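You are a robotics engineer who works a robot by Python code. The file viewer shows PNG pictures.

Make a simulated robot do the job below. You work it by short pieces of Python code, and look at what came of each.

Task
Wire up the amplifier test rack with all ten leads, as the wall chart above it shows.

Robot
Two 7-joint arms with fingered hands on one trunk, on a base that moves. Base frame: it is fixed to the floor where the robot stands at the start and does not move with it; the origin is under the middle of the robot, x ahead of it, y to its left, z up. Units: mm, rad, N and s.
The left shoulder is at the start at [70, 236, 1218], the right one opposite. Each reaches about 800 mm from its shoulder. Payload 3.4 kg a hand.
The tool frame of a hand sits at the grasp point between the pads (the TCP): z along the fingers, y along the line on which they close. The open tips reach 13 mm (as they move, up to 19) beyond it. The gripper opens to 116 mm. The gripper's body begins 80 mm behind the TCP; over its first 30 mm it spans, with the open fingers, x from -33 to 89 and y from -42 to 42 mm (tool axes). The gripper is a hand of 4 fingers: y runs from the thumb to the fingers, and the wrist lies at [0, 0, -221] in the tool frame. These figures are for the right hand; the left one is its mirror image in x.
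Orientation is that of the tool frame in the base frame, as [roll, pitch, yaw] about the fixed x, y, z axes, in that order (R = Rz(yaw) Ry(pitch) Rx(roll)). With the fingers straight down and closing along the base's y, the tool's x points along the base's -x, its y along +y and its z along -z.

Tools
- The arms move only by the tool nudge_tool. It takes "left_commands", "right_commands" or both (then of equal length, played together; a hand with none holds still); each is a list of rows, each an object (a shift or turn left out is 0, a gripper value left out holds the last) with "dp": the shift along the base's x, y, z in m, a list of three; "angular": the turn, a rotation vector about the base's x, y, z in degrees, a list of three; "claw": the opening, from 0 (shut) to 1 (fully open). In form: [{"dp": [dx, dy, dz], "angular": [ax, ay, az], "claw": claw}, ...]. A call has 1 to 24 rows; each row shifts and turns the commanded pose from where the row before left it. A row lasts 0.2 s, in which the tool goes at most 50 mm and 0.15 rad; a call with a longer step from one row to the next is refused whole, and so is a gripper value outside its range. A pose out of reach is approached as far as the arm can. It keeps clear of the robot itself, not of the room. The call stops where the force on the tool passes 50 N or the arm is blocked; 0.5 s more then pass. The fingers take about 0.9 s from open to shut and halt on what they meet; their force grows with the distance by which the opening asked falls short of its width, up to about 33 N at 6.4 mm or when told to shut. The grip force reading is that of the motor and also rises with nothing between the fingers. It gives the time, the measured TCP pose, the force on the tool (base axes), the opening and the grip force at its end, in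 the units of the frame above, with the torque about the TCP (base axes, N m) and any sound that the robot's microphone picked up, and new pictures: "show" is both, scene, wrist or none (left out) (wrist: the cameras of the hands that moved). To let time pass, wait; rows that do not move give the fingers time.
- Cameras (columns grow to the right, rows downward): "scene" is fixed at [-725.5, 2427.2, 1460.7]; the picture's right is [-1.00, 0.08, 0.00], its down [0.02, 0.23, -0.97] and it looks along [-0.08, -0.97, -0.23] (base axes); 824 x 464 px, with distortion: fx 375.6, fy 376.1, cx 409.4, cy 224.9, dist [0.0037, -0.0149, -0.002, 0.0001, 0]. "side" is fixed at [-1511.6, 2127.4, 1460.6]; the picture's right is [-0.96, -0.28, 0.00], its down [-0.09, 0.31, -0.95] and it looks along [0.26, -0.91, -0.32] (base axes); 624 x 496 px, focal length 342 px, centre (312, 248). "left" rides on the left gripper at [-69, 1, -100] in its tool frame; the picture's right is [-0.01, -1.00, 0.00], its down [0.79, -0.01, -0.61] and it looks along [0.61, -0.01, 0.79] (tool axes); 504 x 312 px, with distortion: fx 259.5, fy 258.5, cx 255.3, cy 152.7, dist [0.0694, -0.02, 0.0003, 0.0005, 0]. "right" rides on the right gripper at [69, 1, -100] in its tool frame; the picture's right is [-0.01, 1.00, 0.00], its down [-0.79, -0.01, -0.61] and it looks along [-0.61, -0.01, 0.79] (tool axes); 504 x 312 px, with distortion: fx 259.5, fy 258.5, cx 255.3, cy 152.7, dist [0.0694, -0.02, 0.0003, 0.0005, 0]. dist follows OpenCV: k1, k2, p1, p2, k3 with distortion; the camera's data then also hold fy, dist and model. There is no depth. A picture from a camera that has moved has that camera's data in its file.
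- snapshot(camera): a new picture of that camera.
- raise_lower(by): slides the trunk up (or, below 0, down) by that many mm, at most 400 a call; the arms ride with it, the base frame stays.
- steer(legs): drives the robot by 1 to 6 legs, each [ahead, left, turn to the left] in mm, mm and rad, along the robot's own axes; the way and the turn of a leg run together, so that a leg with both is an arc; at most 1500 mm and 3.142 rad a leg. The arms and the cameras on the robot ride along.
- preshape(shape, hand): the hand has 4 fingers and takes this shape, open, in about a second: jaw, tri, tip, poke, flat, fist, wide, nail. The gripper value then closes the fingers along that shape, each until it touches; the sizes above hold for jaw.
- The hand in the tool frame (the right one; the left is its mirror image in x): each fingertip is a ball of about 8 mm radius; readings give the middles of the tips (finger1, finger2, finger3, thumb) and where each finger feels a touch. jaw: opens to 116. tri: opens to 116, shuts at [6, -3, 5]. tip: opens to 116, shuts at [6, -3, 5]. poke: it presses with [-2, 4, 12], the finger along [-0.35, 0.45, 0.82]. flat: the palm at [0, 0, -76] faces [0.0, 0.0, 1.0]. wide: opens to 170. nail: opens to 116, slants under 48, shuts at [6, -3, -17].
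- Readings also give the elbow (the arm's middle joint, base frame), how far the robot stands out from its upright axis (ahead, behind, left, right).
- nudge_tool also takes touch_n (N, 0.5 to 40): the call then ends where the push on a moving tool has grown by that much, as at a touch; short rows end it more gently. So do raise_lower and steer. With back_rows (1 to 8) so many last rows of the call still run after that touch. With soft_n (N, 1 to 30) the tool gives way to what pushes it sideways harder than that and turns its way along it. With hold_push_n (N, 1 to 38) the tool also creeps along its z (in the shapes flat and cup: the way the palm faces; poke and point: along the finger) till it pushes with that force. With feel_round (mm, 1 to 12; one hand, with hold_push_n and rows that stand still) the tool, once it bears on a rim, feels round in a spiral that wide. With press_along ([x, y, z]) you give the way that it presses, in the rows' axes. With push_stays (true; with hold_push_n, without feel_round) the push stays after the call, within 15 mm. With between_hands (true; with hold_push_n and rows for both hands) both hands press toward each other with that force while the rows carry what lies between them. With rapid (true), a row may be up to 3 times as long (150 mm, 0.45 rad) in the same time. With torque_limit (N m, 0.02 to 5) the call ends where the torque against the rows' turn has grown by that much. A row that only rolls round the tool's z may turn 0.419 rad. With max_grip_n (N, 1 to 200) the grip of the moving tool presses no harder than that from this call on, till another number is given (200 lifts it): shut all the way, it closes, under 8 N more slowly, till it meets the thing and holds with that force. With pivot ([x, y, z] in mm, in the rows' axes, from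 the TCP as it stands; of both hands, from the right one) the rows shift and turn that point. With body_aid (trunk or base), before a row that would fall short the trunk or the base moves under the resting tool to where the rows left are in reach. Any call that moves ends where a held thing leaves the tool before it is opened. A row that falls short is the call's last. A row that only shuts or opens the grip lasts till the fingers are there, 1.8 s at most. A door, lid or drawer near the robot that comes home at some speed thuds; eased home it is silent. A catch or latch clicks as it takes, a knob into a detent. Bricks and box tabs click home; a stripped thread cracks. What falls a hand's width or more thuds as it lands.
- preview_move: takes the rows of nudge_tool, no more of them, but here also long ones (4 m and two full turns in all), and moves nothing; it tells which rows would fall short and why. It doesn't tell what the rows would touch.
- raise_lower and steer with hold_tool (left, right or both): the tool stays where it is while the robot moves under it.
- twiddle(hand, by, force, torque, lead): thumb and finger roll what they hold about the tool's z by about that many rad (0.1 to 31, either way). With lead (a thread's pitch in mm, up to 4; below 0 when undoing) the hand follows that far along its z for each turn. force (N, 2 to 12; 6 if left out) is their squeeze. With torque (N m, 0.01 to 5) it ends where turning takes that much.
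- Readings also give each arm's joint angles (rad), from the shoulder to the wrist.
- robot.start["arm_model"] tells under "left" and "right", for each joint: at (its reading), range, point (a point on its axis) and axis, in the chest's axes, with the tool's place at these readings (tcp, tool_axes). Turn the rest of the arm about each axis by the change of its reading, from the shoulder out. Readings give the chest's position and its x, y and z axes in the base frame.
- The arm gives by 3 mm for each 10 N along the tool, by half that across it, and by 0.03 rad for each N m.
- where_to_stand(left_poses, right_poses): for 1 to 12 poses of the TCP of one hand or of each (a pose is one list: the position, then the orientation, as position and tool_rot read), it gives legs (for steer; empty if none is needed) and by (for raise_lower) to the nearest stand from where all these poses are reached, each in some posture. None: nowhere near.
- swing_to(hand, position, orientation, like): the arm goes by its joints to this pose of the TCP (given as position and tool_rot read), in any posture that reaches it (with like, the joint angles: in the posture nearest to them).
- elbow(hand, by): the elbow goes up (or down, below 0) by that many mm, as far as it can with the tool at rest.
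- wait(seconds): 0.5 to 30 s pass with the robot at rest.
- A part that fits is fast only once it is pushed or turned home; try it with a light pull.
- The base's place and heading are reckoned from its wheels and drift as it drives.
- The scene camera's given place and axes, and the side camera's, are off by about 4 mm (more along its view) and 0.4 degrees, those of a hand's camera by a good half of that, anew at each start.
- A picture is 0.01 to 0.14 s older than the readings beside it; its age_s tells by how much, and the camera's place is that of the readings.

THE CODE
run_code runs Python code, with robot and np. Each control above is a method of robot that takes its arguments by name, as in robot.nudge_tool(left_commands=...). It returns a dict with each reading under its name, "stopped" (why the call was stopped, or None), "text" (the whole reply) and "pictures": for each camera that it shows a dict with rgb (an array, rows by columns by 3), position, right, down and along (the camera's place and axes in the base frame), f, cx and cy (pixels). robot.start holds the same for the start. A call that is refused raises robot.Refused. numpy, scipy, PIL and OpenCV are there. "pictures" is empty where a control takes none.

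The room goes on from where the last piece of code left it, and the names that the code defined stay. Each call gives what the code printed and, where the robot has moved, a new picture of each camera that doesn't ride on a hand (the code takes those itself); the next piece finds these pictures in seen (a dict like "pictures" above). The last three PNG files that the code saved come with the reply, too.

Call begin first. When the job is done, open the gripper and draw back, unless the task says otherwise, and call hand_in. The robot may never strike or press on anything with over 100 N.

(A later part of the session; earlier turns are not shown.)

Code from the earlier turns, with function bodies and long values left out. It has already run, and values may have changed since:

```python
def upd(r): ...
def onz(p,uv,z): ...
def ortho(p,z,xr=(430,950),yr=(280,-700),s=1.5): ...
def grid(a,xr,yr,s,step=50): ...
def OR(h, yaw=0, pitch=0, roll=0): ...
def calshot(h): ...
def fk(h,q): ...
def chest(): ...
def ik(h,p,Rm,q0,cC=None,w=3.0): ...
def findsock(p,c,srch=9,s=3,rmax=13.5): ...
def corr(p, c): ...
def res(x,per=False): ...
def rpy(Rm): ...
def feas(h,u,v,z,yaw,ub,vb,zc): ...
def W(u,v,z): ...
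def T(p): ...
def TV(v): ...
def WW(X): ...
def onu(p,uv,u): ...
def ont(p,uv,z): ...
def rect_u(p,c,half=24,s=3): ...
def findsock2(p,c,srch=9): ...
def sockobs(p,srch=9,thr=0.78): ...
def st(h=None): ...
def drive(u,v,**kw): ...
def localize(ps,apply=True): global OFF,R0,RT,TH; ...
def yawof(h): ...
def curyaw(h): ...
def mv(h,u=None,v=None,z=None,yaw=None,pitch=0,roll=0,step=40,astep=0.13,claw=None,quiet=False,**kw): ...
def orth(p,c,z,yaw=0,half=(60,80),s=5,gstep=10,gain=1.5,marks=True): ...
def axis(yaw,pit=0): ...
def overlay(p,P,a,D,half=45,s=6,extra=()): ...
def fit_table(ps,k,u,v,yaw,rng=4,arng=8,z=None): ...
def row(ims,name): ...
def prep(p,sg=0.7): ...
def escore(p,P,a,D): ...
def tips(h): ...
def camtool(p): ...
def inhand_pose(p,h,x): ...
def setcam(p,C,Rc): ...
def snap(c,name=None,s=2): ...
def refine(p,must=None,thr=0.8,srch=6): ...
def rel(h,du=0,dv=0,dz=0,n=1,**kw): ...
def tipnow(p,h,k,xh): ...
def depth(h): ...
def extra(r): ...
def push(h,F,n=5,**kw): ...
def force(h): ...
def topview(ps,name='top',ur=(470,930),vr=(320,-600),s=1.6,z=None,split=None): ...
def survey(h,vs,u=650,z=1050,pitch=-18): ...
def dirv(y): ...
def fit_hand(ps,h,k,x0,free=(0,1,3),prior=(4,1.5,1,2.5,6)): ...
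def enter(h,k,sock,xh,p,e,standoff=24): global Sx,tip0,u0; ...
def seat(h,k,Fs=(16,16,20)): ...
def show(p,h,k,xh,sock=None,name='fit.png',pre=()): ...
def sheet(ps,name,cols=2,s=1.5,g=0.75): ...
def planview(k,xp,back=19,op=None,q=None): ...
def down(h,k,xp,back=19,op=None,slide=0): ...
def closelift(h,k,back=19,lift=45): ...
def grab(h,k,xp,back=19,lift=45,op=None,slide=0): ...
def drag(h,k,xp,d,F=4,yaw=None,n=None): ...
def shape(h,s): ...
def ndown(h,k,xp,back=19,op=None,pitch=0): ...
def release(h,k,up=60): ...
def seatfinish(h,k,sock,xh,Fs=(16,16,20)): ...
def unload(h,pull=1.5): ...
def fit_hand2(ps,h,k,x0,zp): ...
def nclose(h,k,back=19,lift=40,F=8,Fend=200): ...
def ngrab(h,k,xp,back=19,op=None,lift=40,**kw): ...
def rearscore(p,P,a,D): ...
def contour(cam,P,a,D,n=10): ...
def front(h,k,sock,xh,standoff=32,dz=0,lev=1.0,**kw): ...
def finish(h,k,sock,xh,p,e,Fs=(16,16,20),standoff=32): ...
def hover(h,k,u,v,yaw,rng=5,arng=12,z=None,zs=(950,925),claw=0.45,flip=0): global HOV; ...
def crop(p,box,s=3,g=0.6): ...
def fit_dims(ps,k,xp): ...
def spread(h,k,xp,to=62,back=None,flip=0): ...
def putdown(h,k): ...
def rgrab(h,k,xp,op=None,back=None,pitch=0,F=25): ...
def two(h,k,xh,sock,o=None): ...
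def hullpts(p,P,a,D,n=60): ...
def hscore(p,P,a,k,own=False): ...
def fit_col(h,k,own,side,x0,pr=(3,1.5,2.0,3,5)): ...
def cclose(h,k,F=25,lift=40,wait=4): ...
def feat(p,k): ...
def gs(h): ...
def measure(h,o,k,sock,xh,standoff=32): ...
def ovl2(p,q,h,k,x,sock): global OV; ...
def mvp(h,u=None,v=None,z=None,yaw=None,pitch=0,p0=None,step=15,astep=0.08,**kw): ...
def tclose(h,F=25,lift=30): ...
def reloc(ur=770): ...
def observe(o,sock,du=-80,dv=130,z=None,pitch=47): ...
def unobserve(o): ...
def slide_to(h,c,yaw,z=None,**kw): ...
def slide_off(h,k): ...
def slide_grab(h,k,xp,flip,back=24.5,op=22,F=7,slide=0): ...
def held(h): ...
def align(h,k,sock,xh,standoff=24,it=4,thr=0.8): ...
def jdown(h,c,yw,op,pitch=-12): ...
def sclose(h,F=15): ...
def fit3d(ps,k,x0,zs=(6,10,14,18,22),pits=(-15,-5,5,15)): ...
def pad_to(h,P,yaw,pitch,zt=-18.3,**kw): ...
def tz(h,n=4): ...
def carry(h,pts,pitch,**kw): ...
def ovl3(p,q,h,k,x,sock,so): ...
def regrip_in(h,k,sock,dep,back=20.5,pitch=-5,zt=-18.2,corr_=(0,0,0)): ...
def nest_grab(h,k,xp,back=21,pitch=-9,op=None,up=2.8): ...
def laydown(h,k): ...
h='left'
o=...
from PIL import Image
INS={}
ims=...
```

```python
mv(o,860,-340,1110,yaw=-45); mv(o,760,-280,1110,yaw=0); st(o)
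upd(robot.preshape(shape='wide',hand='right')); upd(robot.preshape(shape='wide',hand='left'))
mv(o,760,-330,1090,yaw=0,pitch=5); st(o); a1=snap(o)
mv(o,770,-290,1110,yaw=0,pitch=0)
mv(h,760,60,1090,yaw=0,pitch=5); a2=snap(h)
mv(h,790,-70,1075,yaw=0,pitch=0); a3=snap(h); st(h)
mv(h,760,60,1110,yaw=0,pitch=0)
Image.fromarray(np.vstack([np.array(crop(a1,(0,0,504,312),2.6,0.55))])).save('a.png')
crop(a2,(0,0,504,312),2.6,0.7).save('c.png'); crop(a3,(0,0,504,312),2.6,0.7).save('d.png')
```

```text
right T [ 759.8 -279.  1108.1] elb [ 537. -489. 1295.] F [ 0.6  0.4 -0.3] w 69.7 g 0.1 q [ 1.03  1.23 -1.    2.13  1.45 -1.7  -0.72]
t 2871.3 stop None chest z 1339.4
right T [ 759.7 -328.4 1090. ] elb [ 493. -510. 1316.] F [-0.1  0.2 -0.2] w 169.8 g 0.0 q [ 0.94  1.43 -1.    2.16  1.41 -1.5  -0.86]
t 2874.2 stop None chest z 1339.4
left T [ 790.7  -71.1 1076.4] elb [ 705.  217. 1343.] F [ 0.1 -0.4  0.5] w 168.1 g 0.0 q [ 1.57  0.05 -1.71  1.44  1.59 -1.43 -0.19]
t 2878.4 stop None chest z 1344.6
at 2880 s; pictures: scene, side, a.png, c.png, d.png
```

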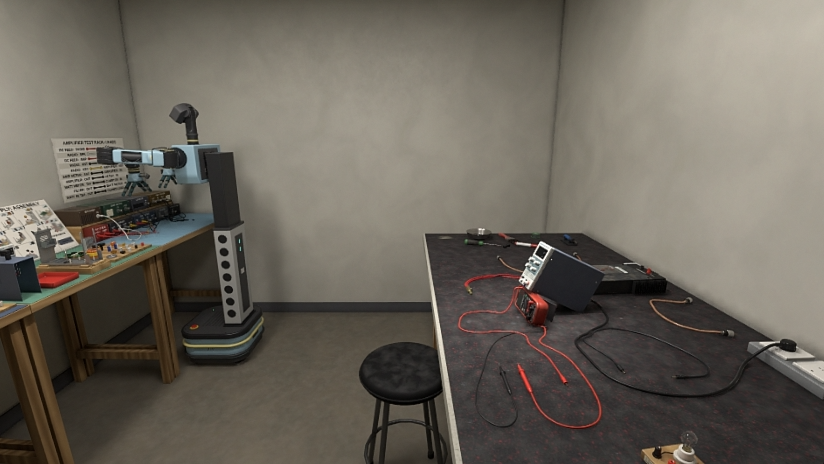

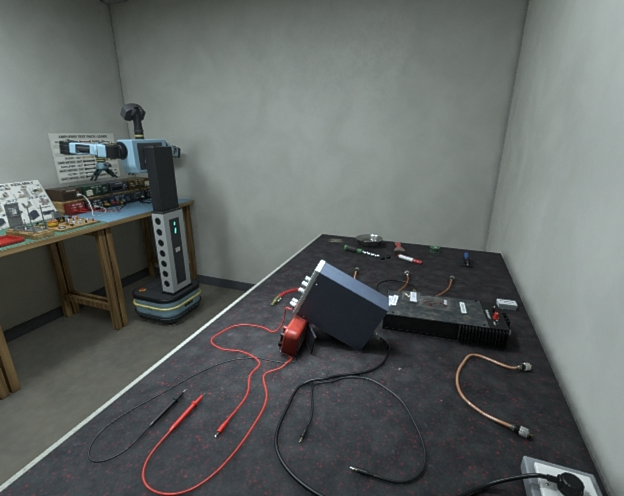

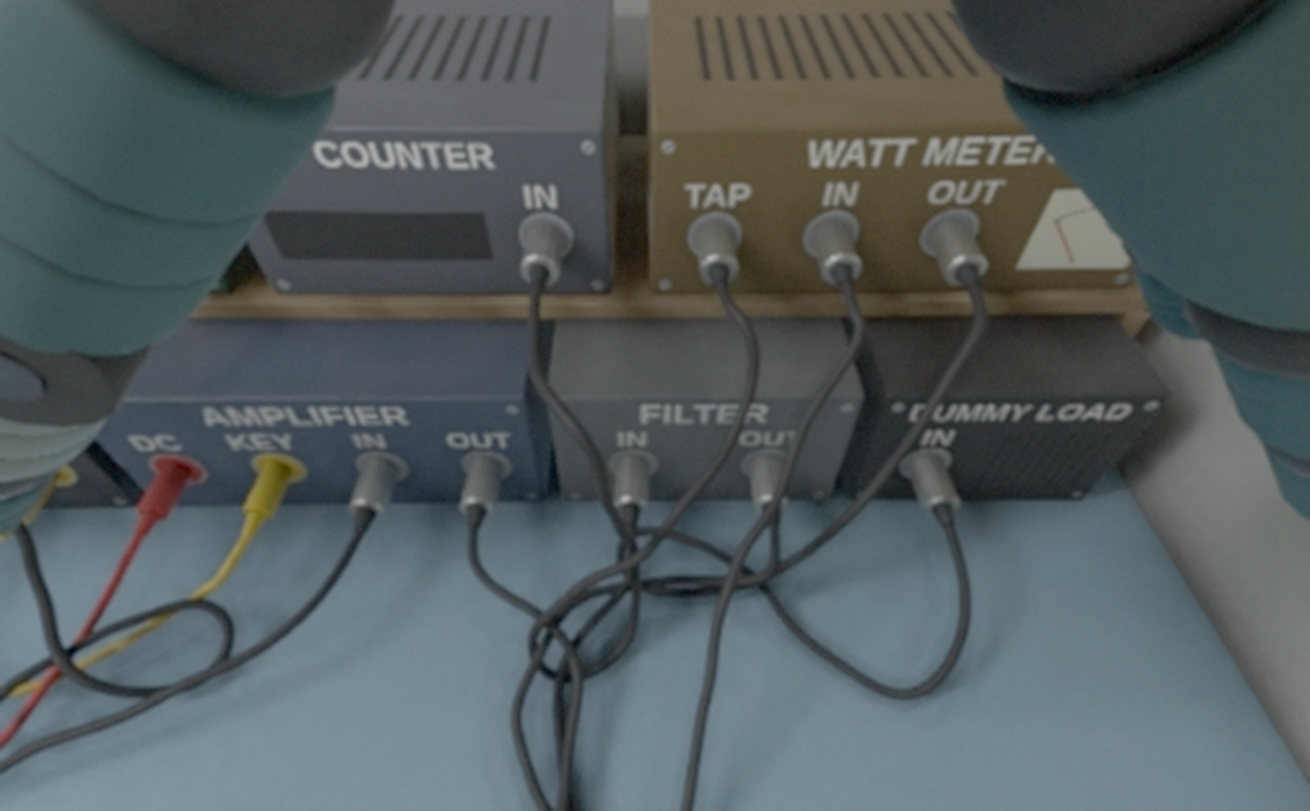

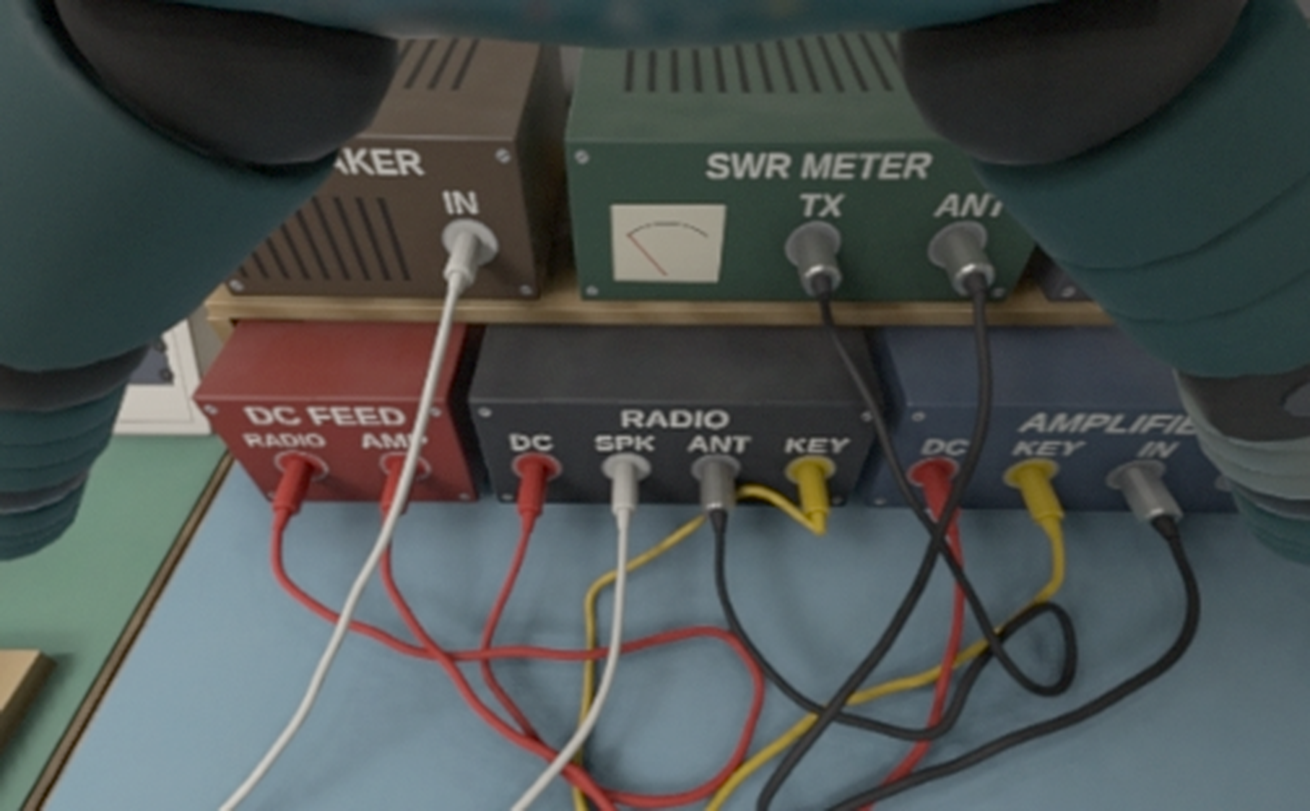

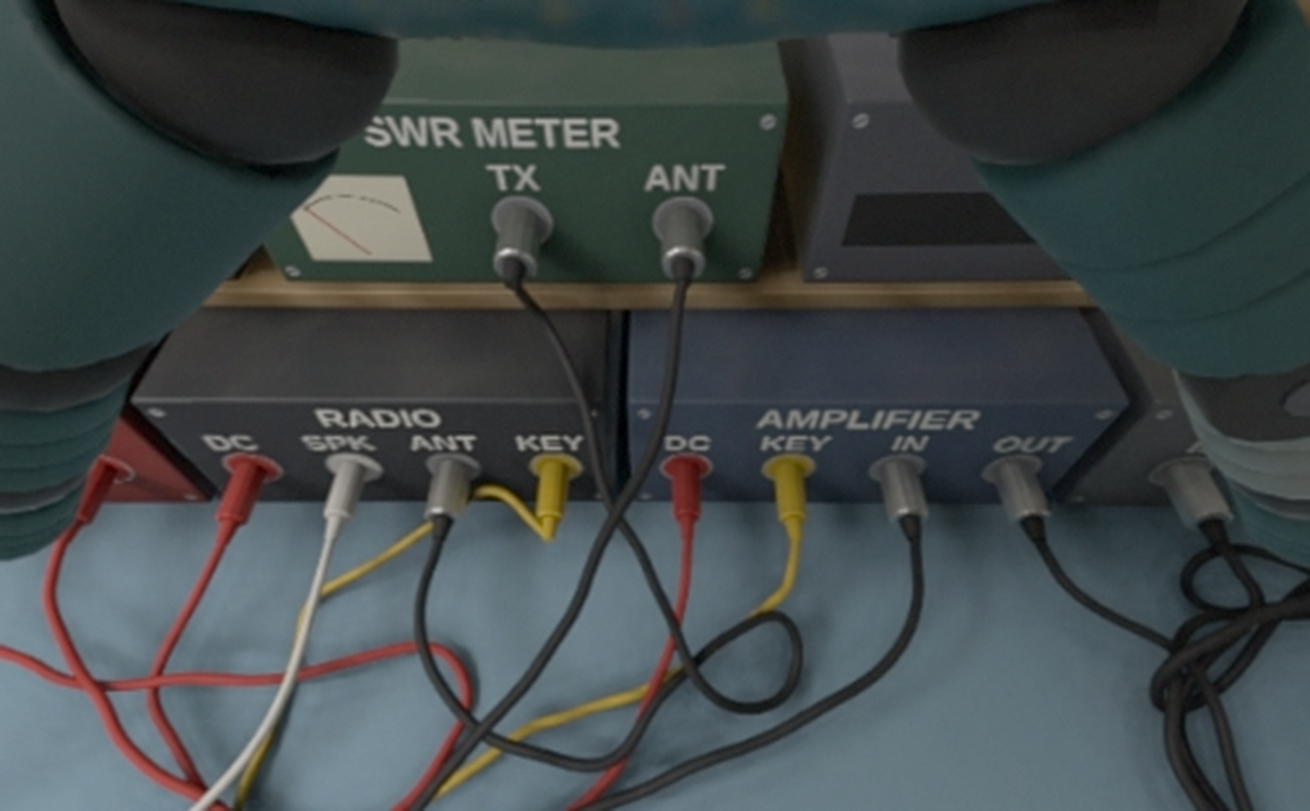

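```python
mv(o,720,-310,1050,yaw=0,pitch=-12); st(o); b1=snap(o)
mv(o,740,-280,1100,yaw=0,pitch=0)
mv(h,760,-20,1130,yaw=0,pitch=55,step=30); st(h); b2=snap(h)
mv(h,740,150,1110,yaw=0,pitch=0)
crop(b1,(100,40,404,312),4,0.55).save('a.png'); crop(b2,(60,0,444,312),3,0.8).save('c.png')
```

```text
right T [ 718.2 -310.7 1049.4] elb [ 521. -494. 1286.] F [ 0.6 -0.8 -1. ] w 169.8 g 0.1 q [ 0.9   1.29 -1.06  2.06  1.49 -1.68 -0.82]
t 2881.7 stop None chest z 1338.4
left T [ 760.   -20.5 1130. ] elb [ 700.  232. 1382.] F [ 0.  -0.3  0.8] w 168.1 g 0.0 q [ 1.76  0.09 -1.96  2.24  0.7  -1.74  0.67]
t 2884.8 stop None chest z 1342.2
at 2887 s; pictures: scene, side, a.png, c.png
```

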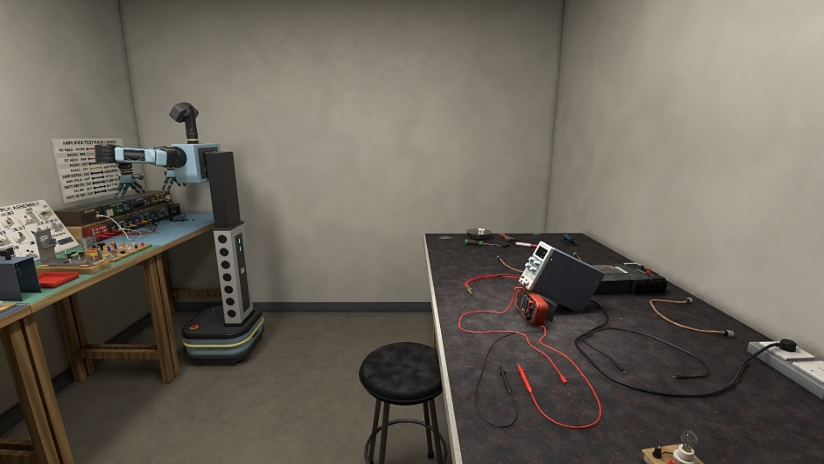

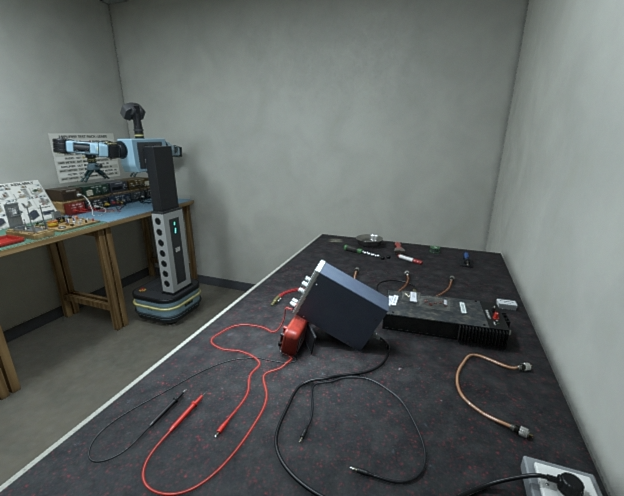

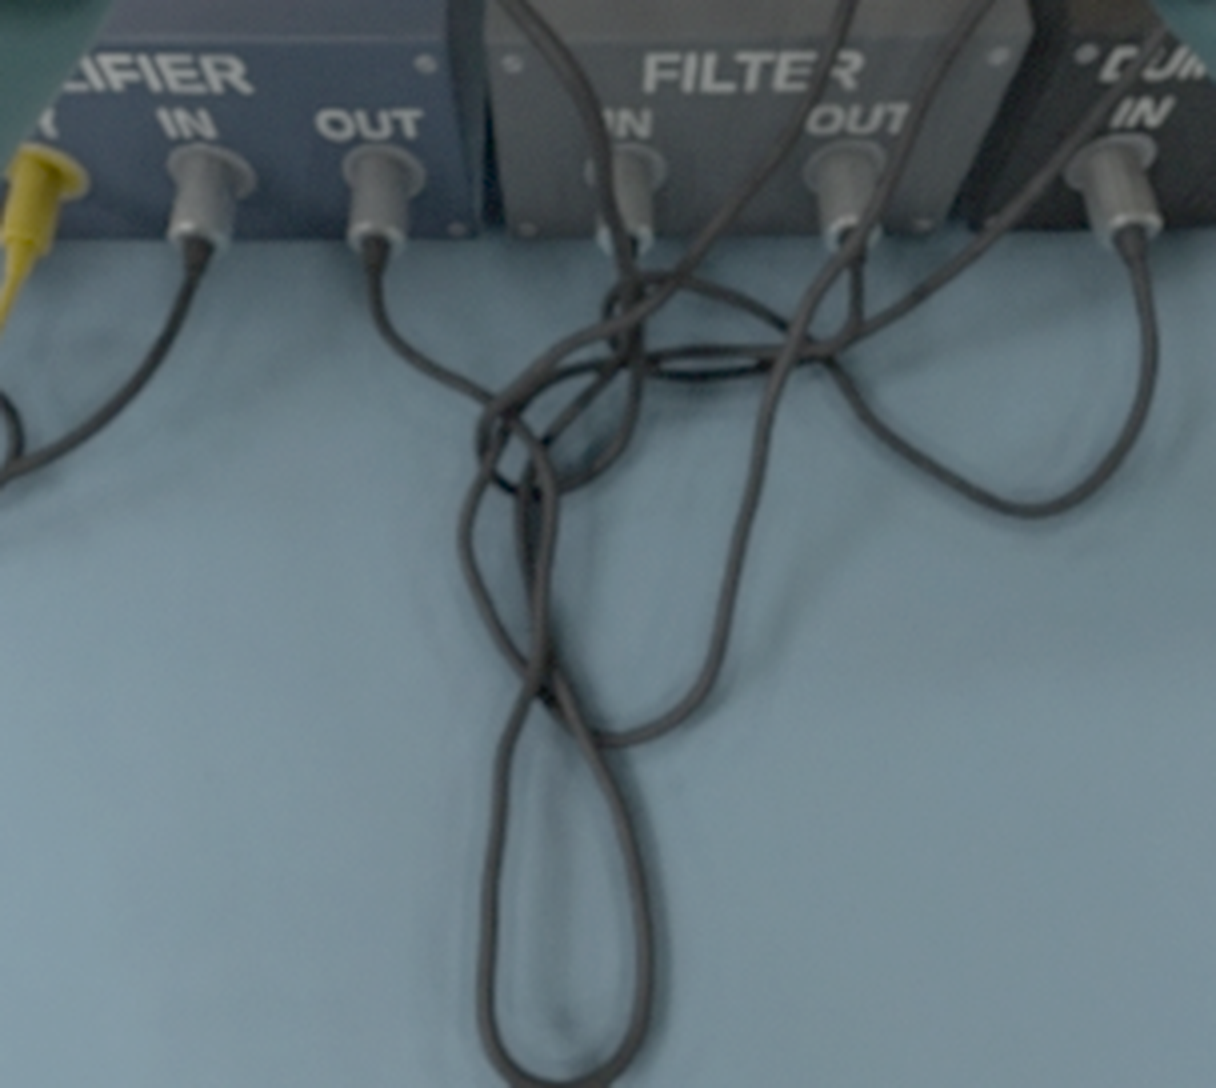

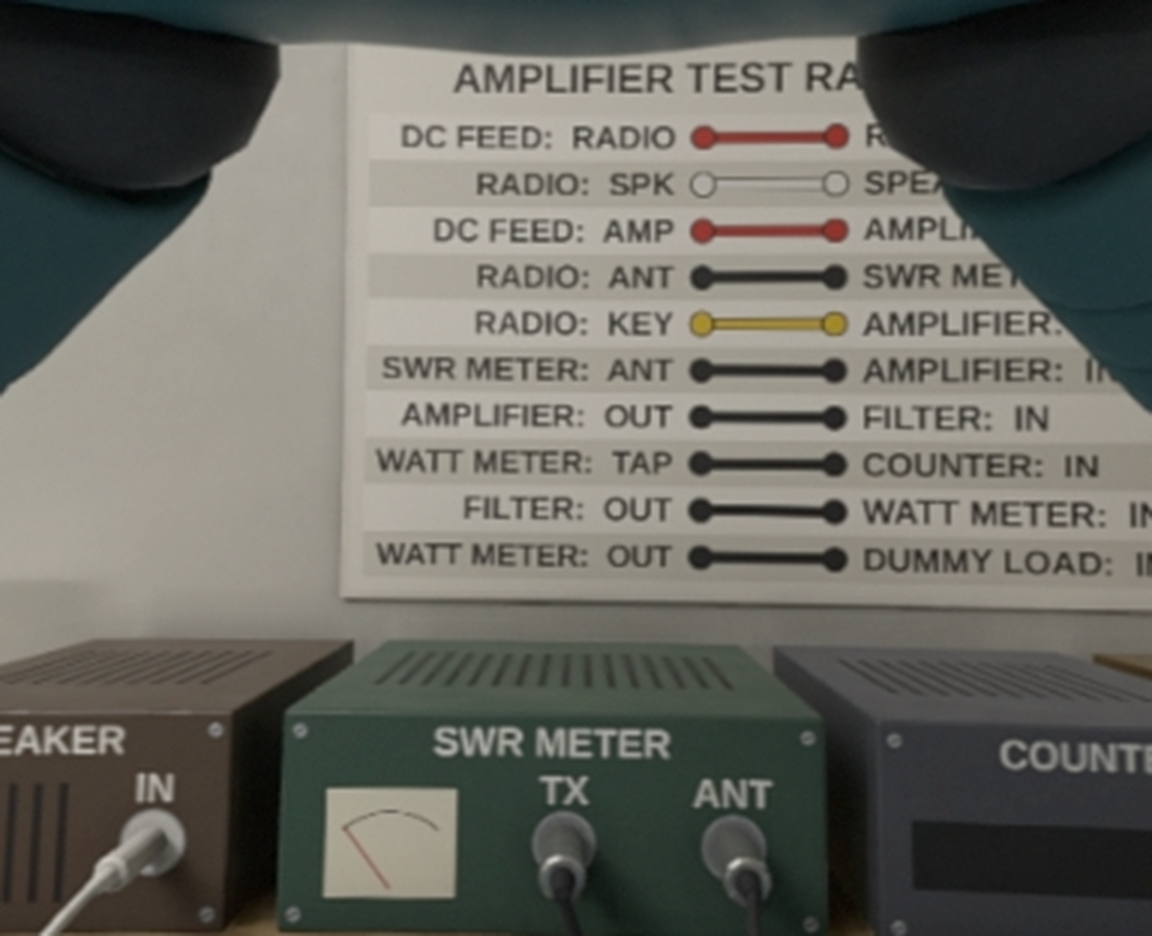

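```python
upd(robot.preshape(shape='jaw',hand='right'))
V={}
mv(o,790,-300,1040,yaw=0,claw=1.0); 
mv(o,770,-305,985,yaw=0,pitch=-10,touch_n=2.5,step=20); st(o); V[0]=snap(o)
mv(o,790,-300,1030,yaw=-40); 
mv(o,790,-290,1000,yaw=-75,pitch=-5,touch_n=2.5,step=20); st(o); V[1]=snap(o)
mv(o,790,-300,1040,yaw=0); mv(o,790,-320,1030,yaw=50)
mv(o,790,-325,1000,yaw=75,pitch=-5,touch_n=2.5,step=20); st(o); V[2]=snap(o)
mv(o,780,-300,1060,yaw=40)
for i,n in enumerate(['a','c','d']): crop(V[i],(110,50,394,312),4,0.55).save(n+'.png')
```

```text
right T [ 768.7 -305.5  985.9] elb [ 552. -470. 1253.] F [ 0.4 -0.4 -0.1] w 115.6 g 0.1 q [ 0.84  1.09 -1.11  1.81  1.32 -1.58 -0.91]
t 2892.0 stop None chest z 1342.9
right T [ 790.8 -291.3  998.7] elb [ 540. -478. 1255.] F [ 0.8 -0.3  0.1] w 115.6 g 0.1 q [ 0.78  1.13 -1.02  1.87  1.3  -1.46  0.4 ]
t 2895.6 stop None chest z 1342.6
right T [ 788.8 -325.  1000.6] elb [ 544. -481. 1269.] F [-0.4 -0.2  0. ] w 115.6 g 0.1 q [ 0.92  1.16 -1.18  1.89  1.22 -1.52 -2.17]
t 2902.0 stop None chest z 1340.5
at 2904 s; pictures: scene, side, a.png, c.png, d.png
```

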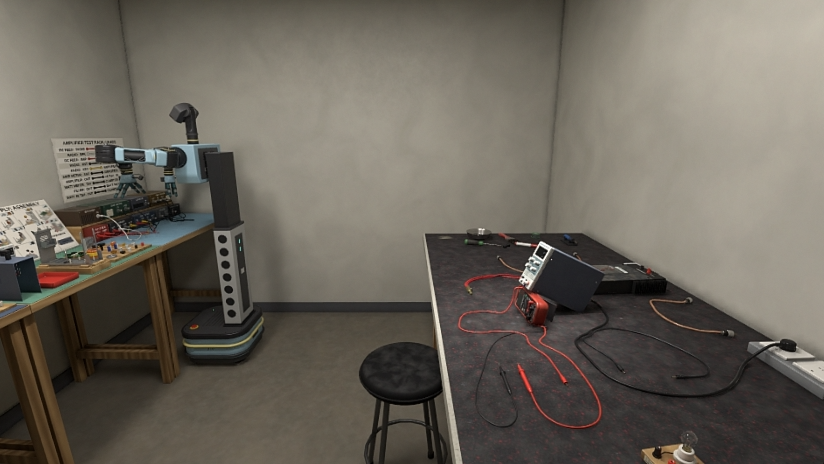

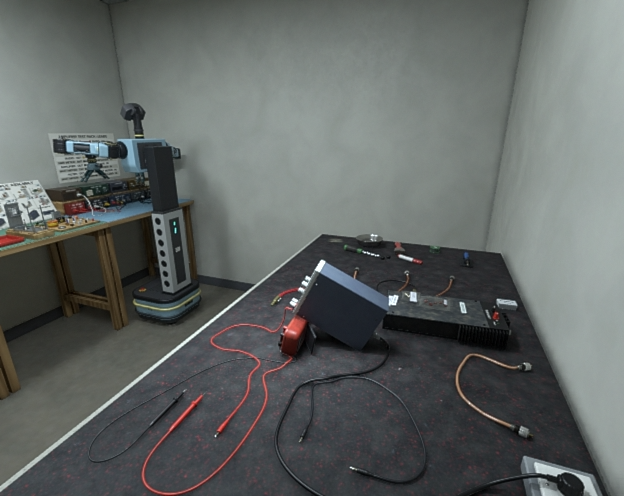

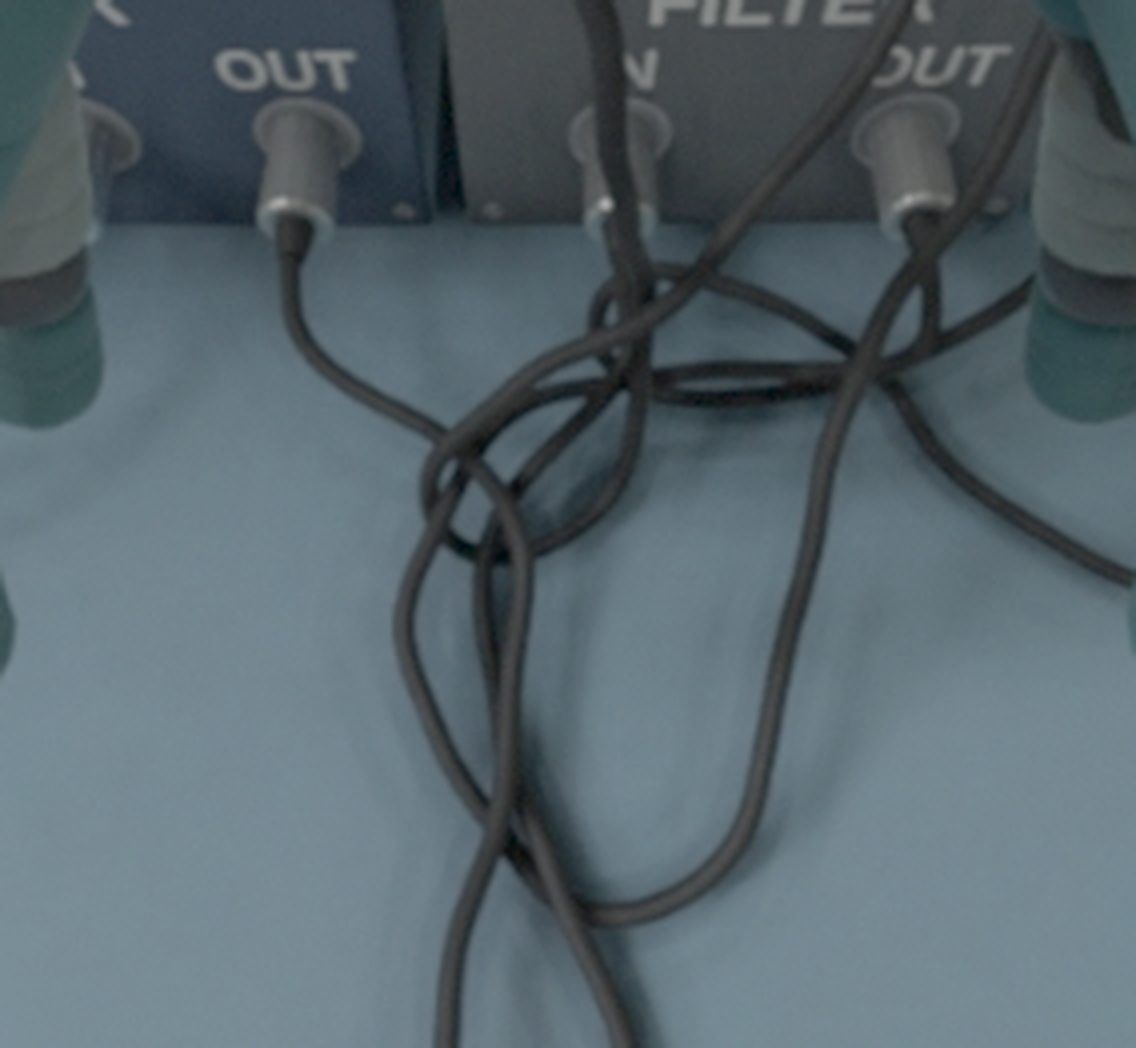

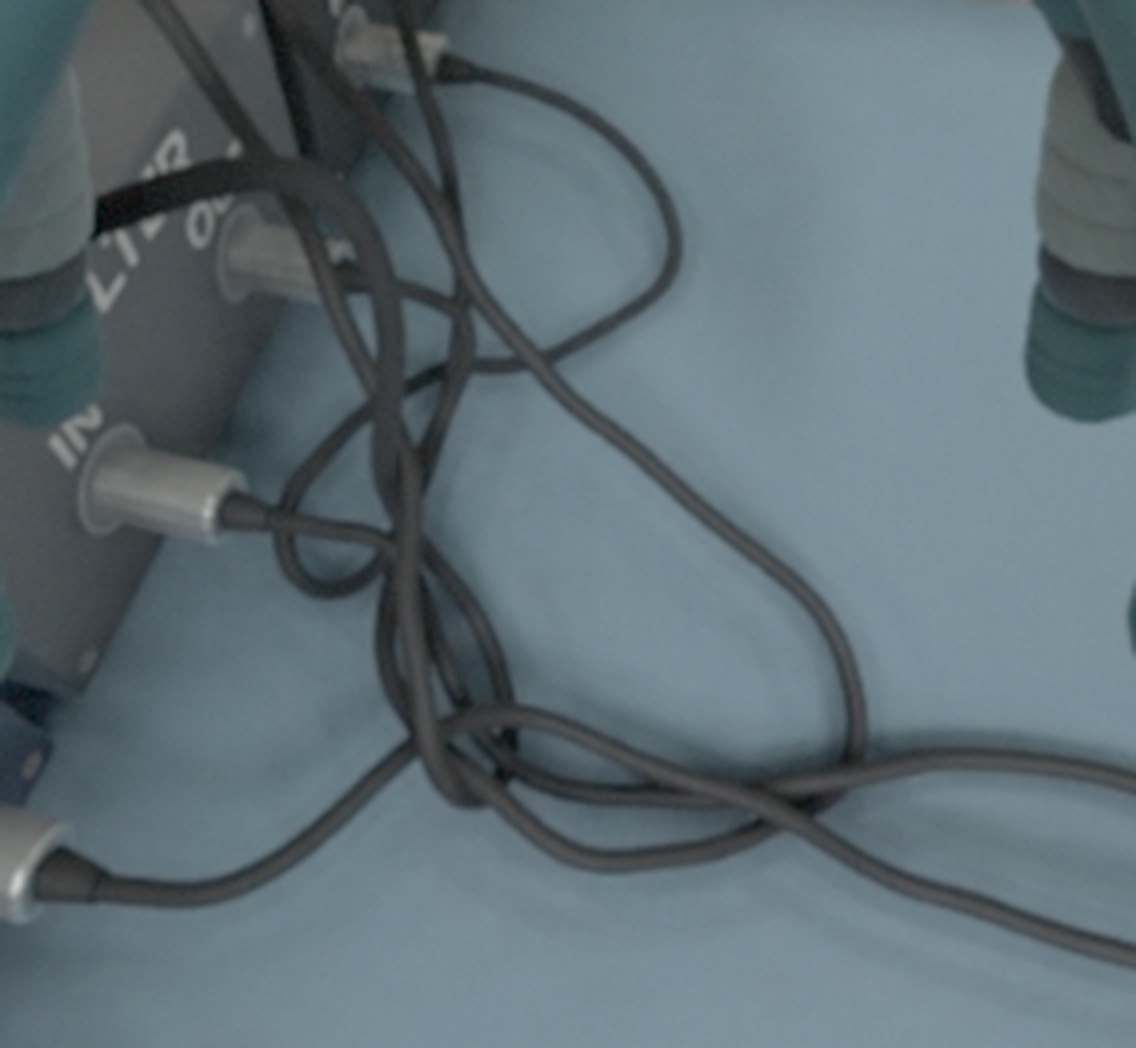

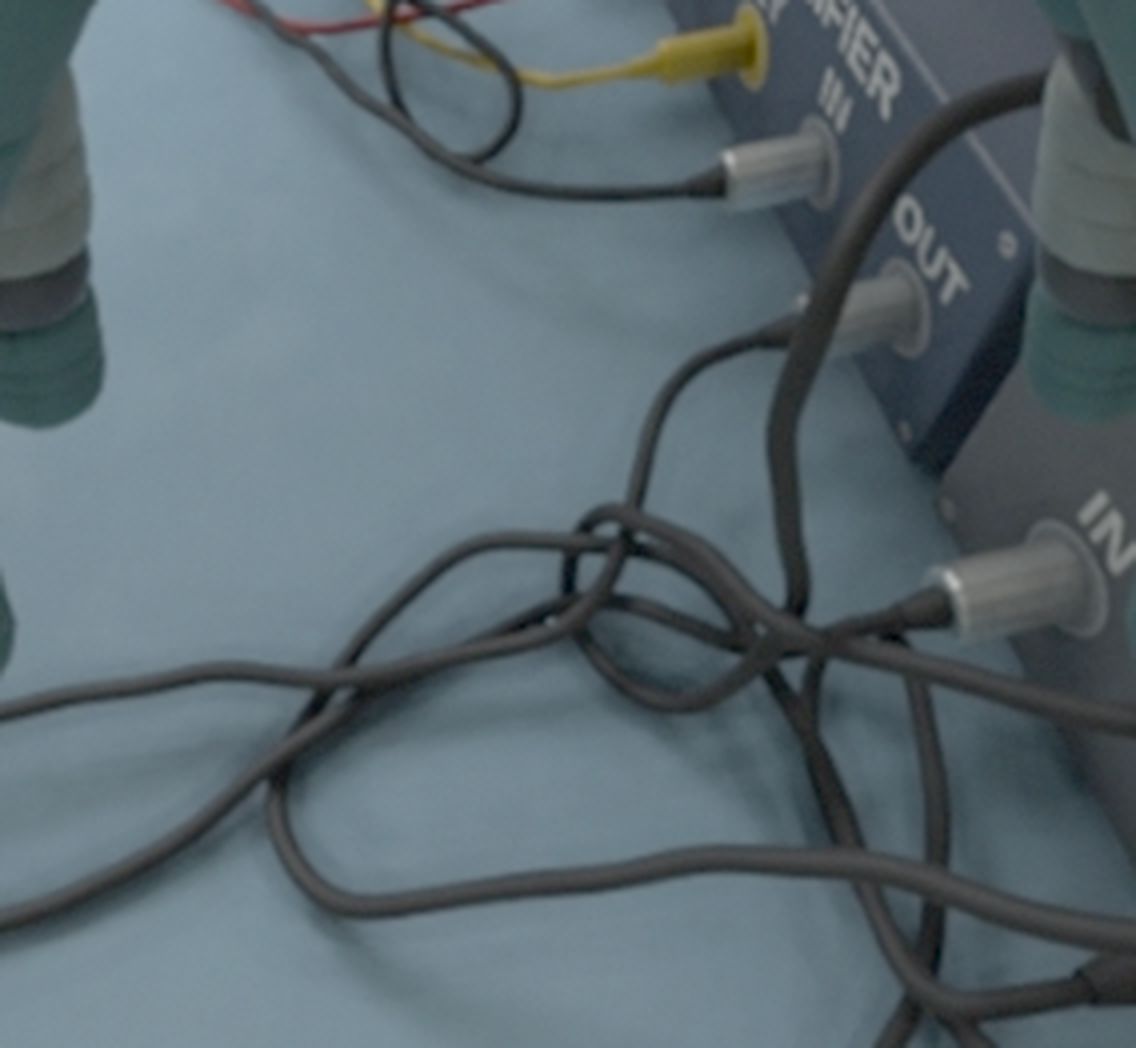

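```python
mv(o,760,-260,1110,yaw=0,claw=1.0)
upd(robot.preshape(shape='jaw',hand='left')); mv(h,740,150,1110,yaw=0,claw=1.0)
r=upd(robot.steer(legs=[[-180,0,0]])); print(r['stopped'],extra(r))
r=upd(robot.wait(seconds=3)); print(extra(r)); st(h); st(o)
f1=snap('left'); f2=snap('right')
row([crop(f1,(80,0,424,312),2,0.7),crop(f2,(80,0,424,312),2,0.55)],'a.png')
```

```text
None []
[]
left T [ 555.6  148.2 1111. ] elb [ 434.  424. 1370.] F [-0.3 -0.  -0.4] w 115.4 g 0.0 q [ 1.76  0.89 -1.8   2.17  1.63 -1.44 -0.32]
t 2912.0 stop None chest z 1341.6
right T [ 578.4 -261.2 1110.8] elb [ 369. -480. 1285.] F [-0.4  0.1 -0.7] w 115.6 g 0.0 q [ 1.02  1.16 -0.99  2.14  1.43 -1.74 -0.66]
t 2912.0 stop None chest z 1341.6
at 2912 s; pictures: scene, side, a.png
```

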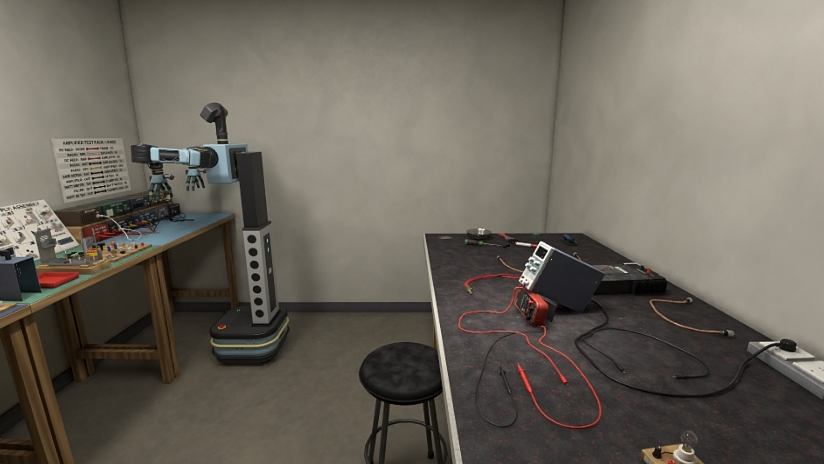

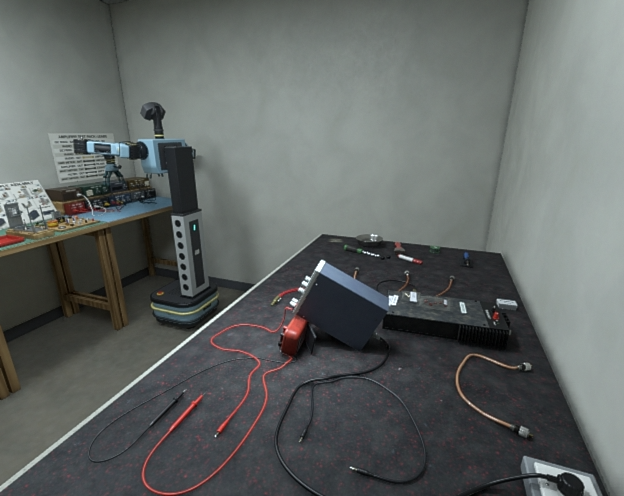

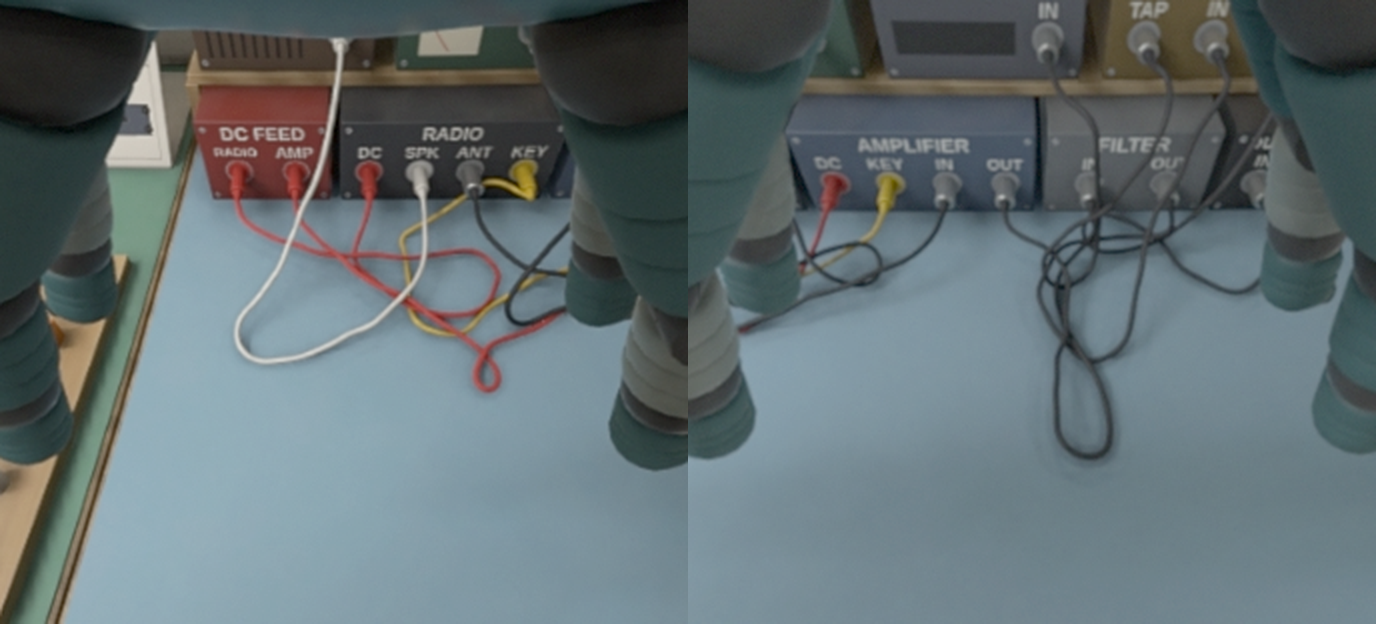

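Request:
hand_in()

```text
Handed in.
```

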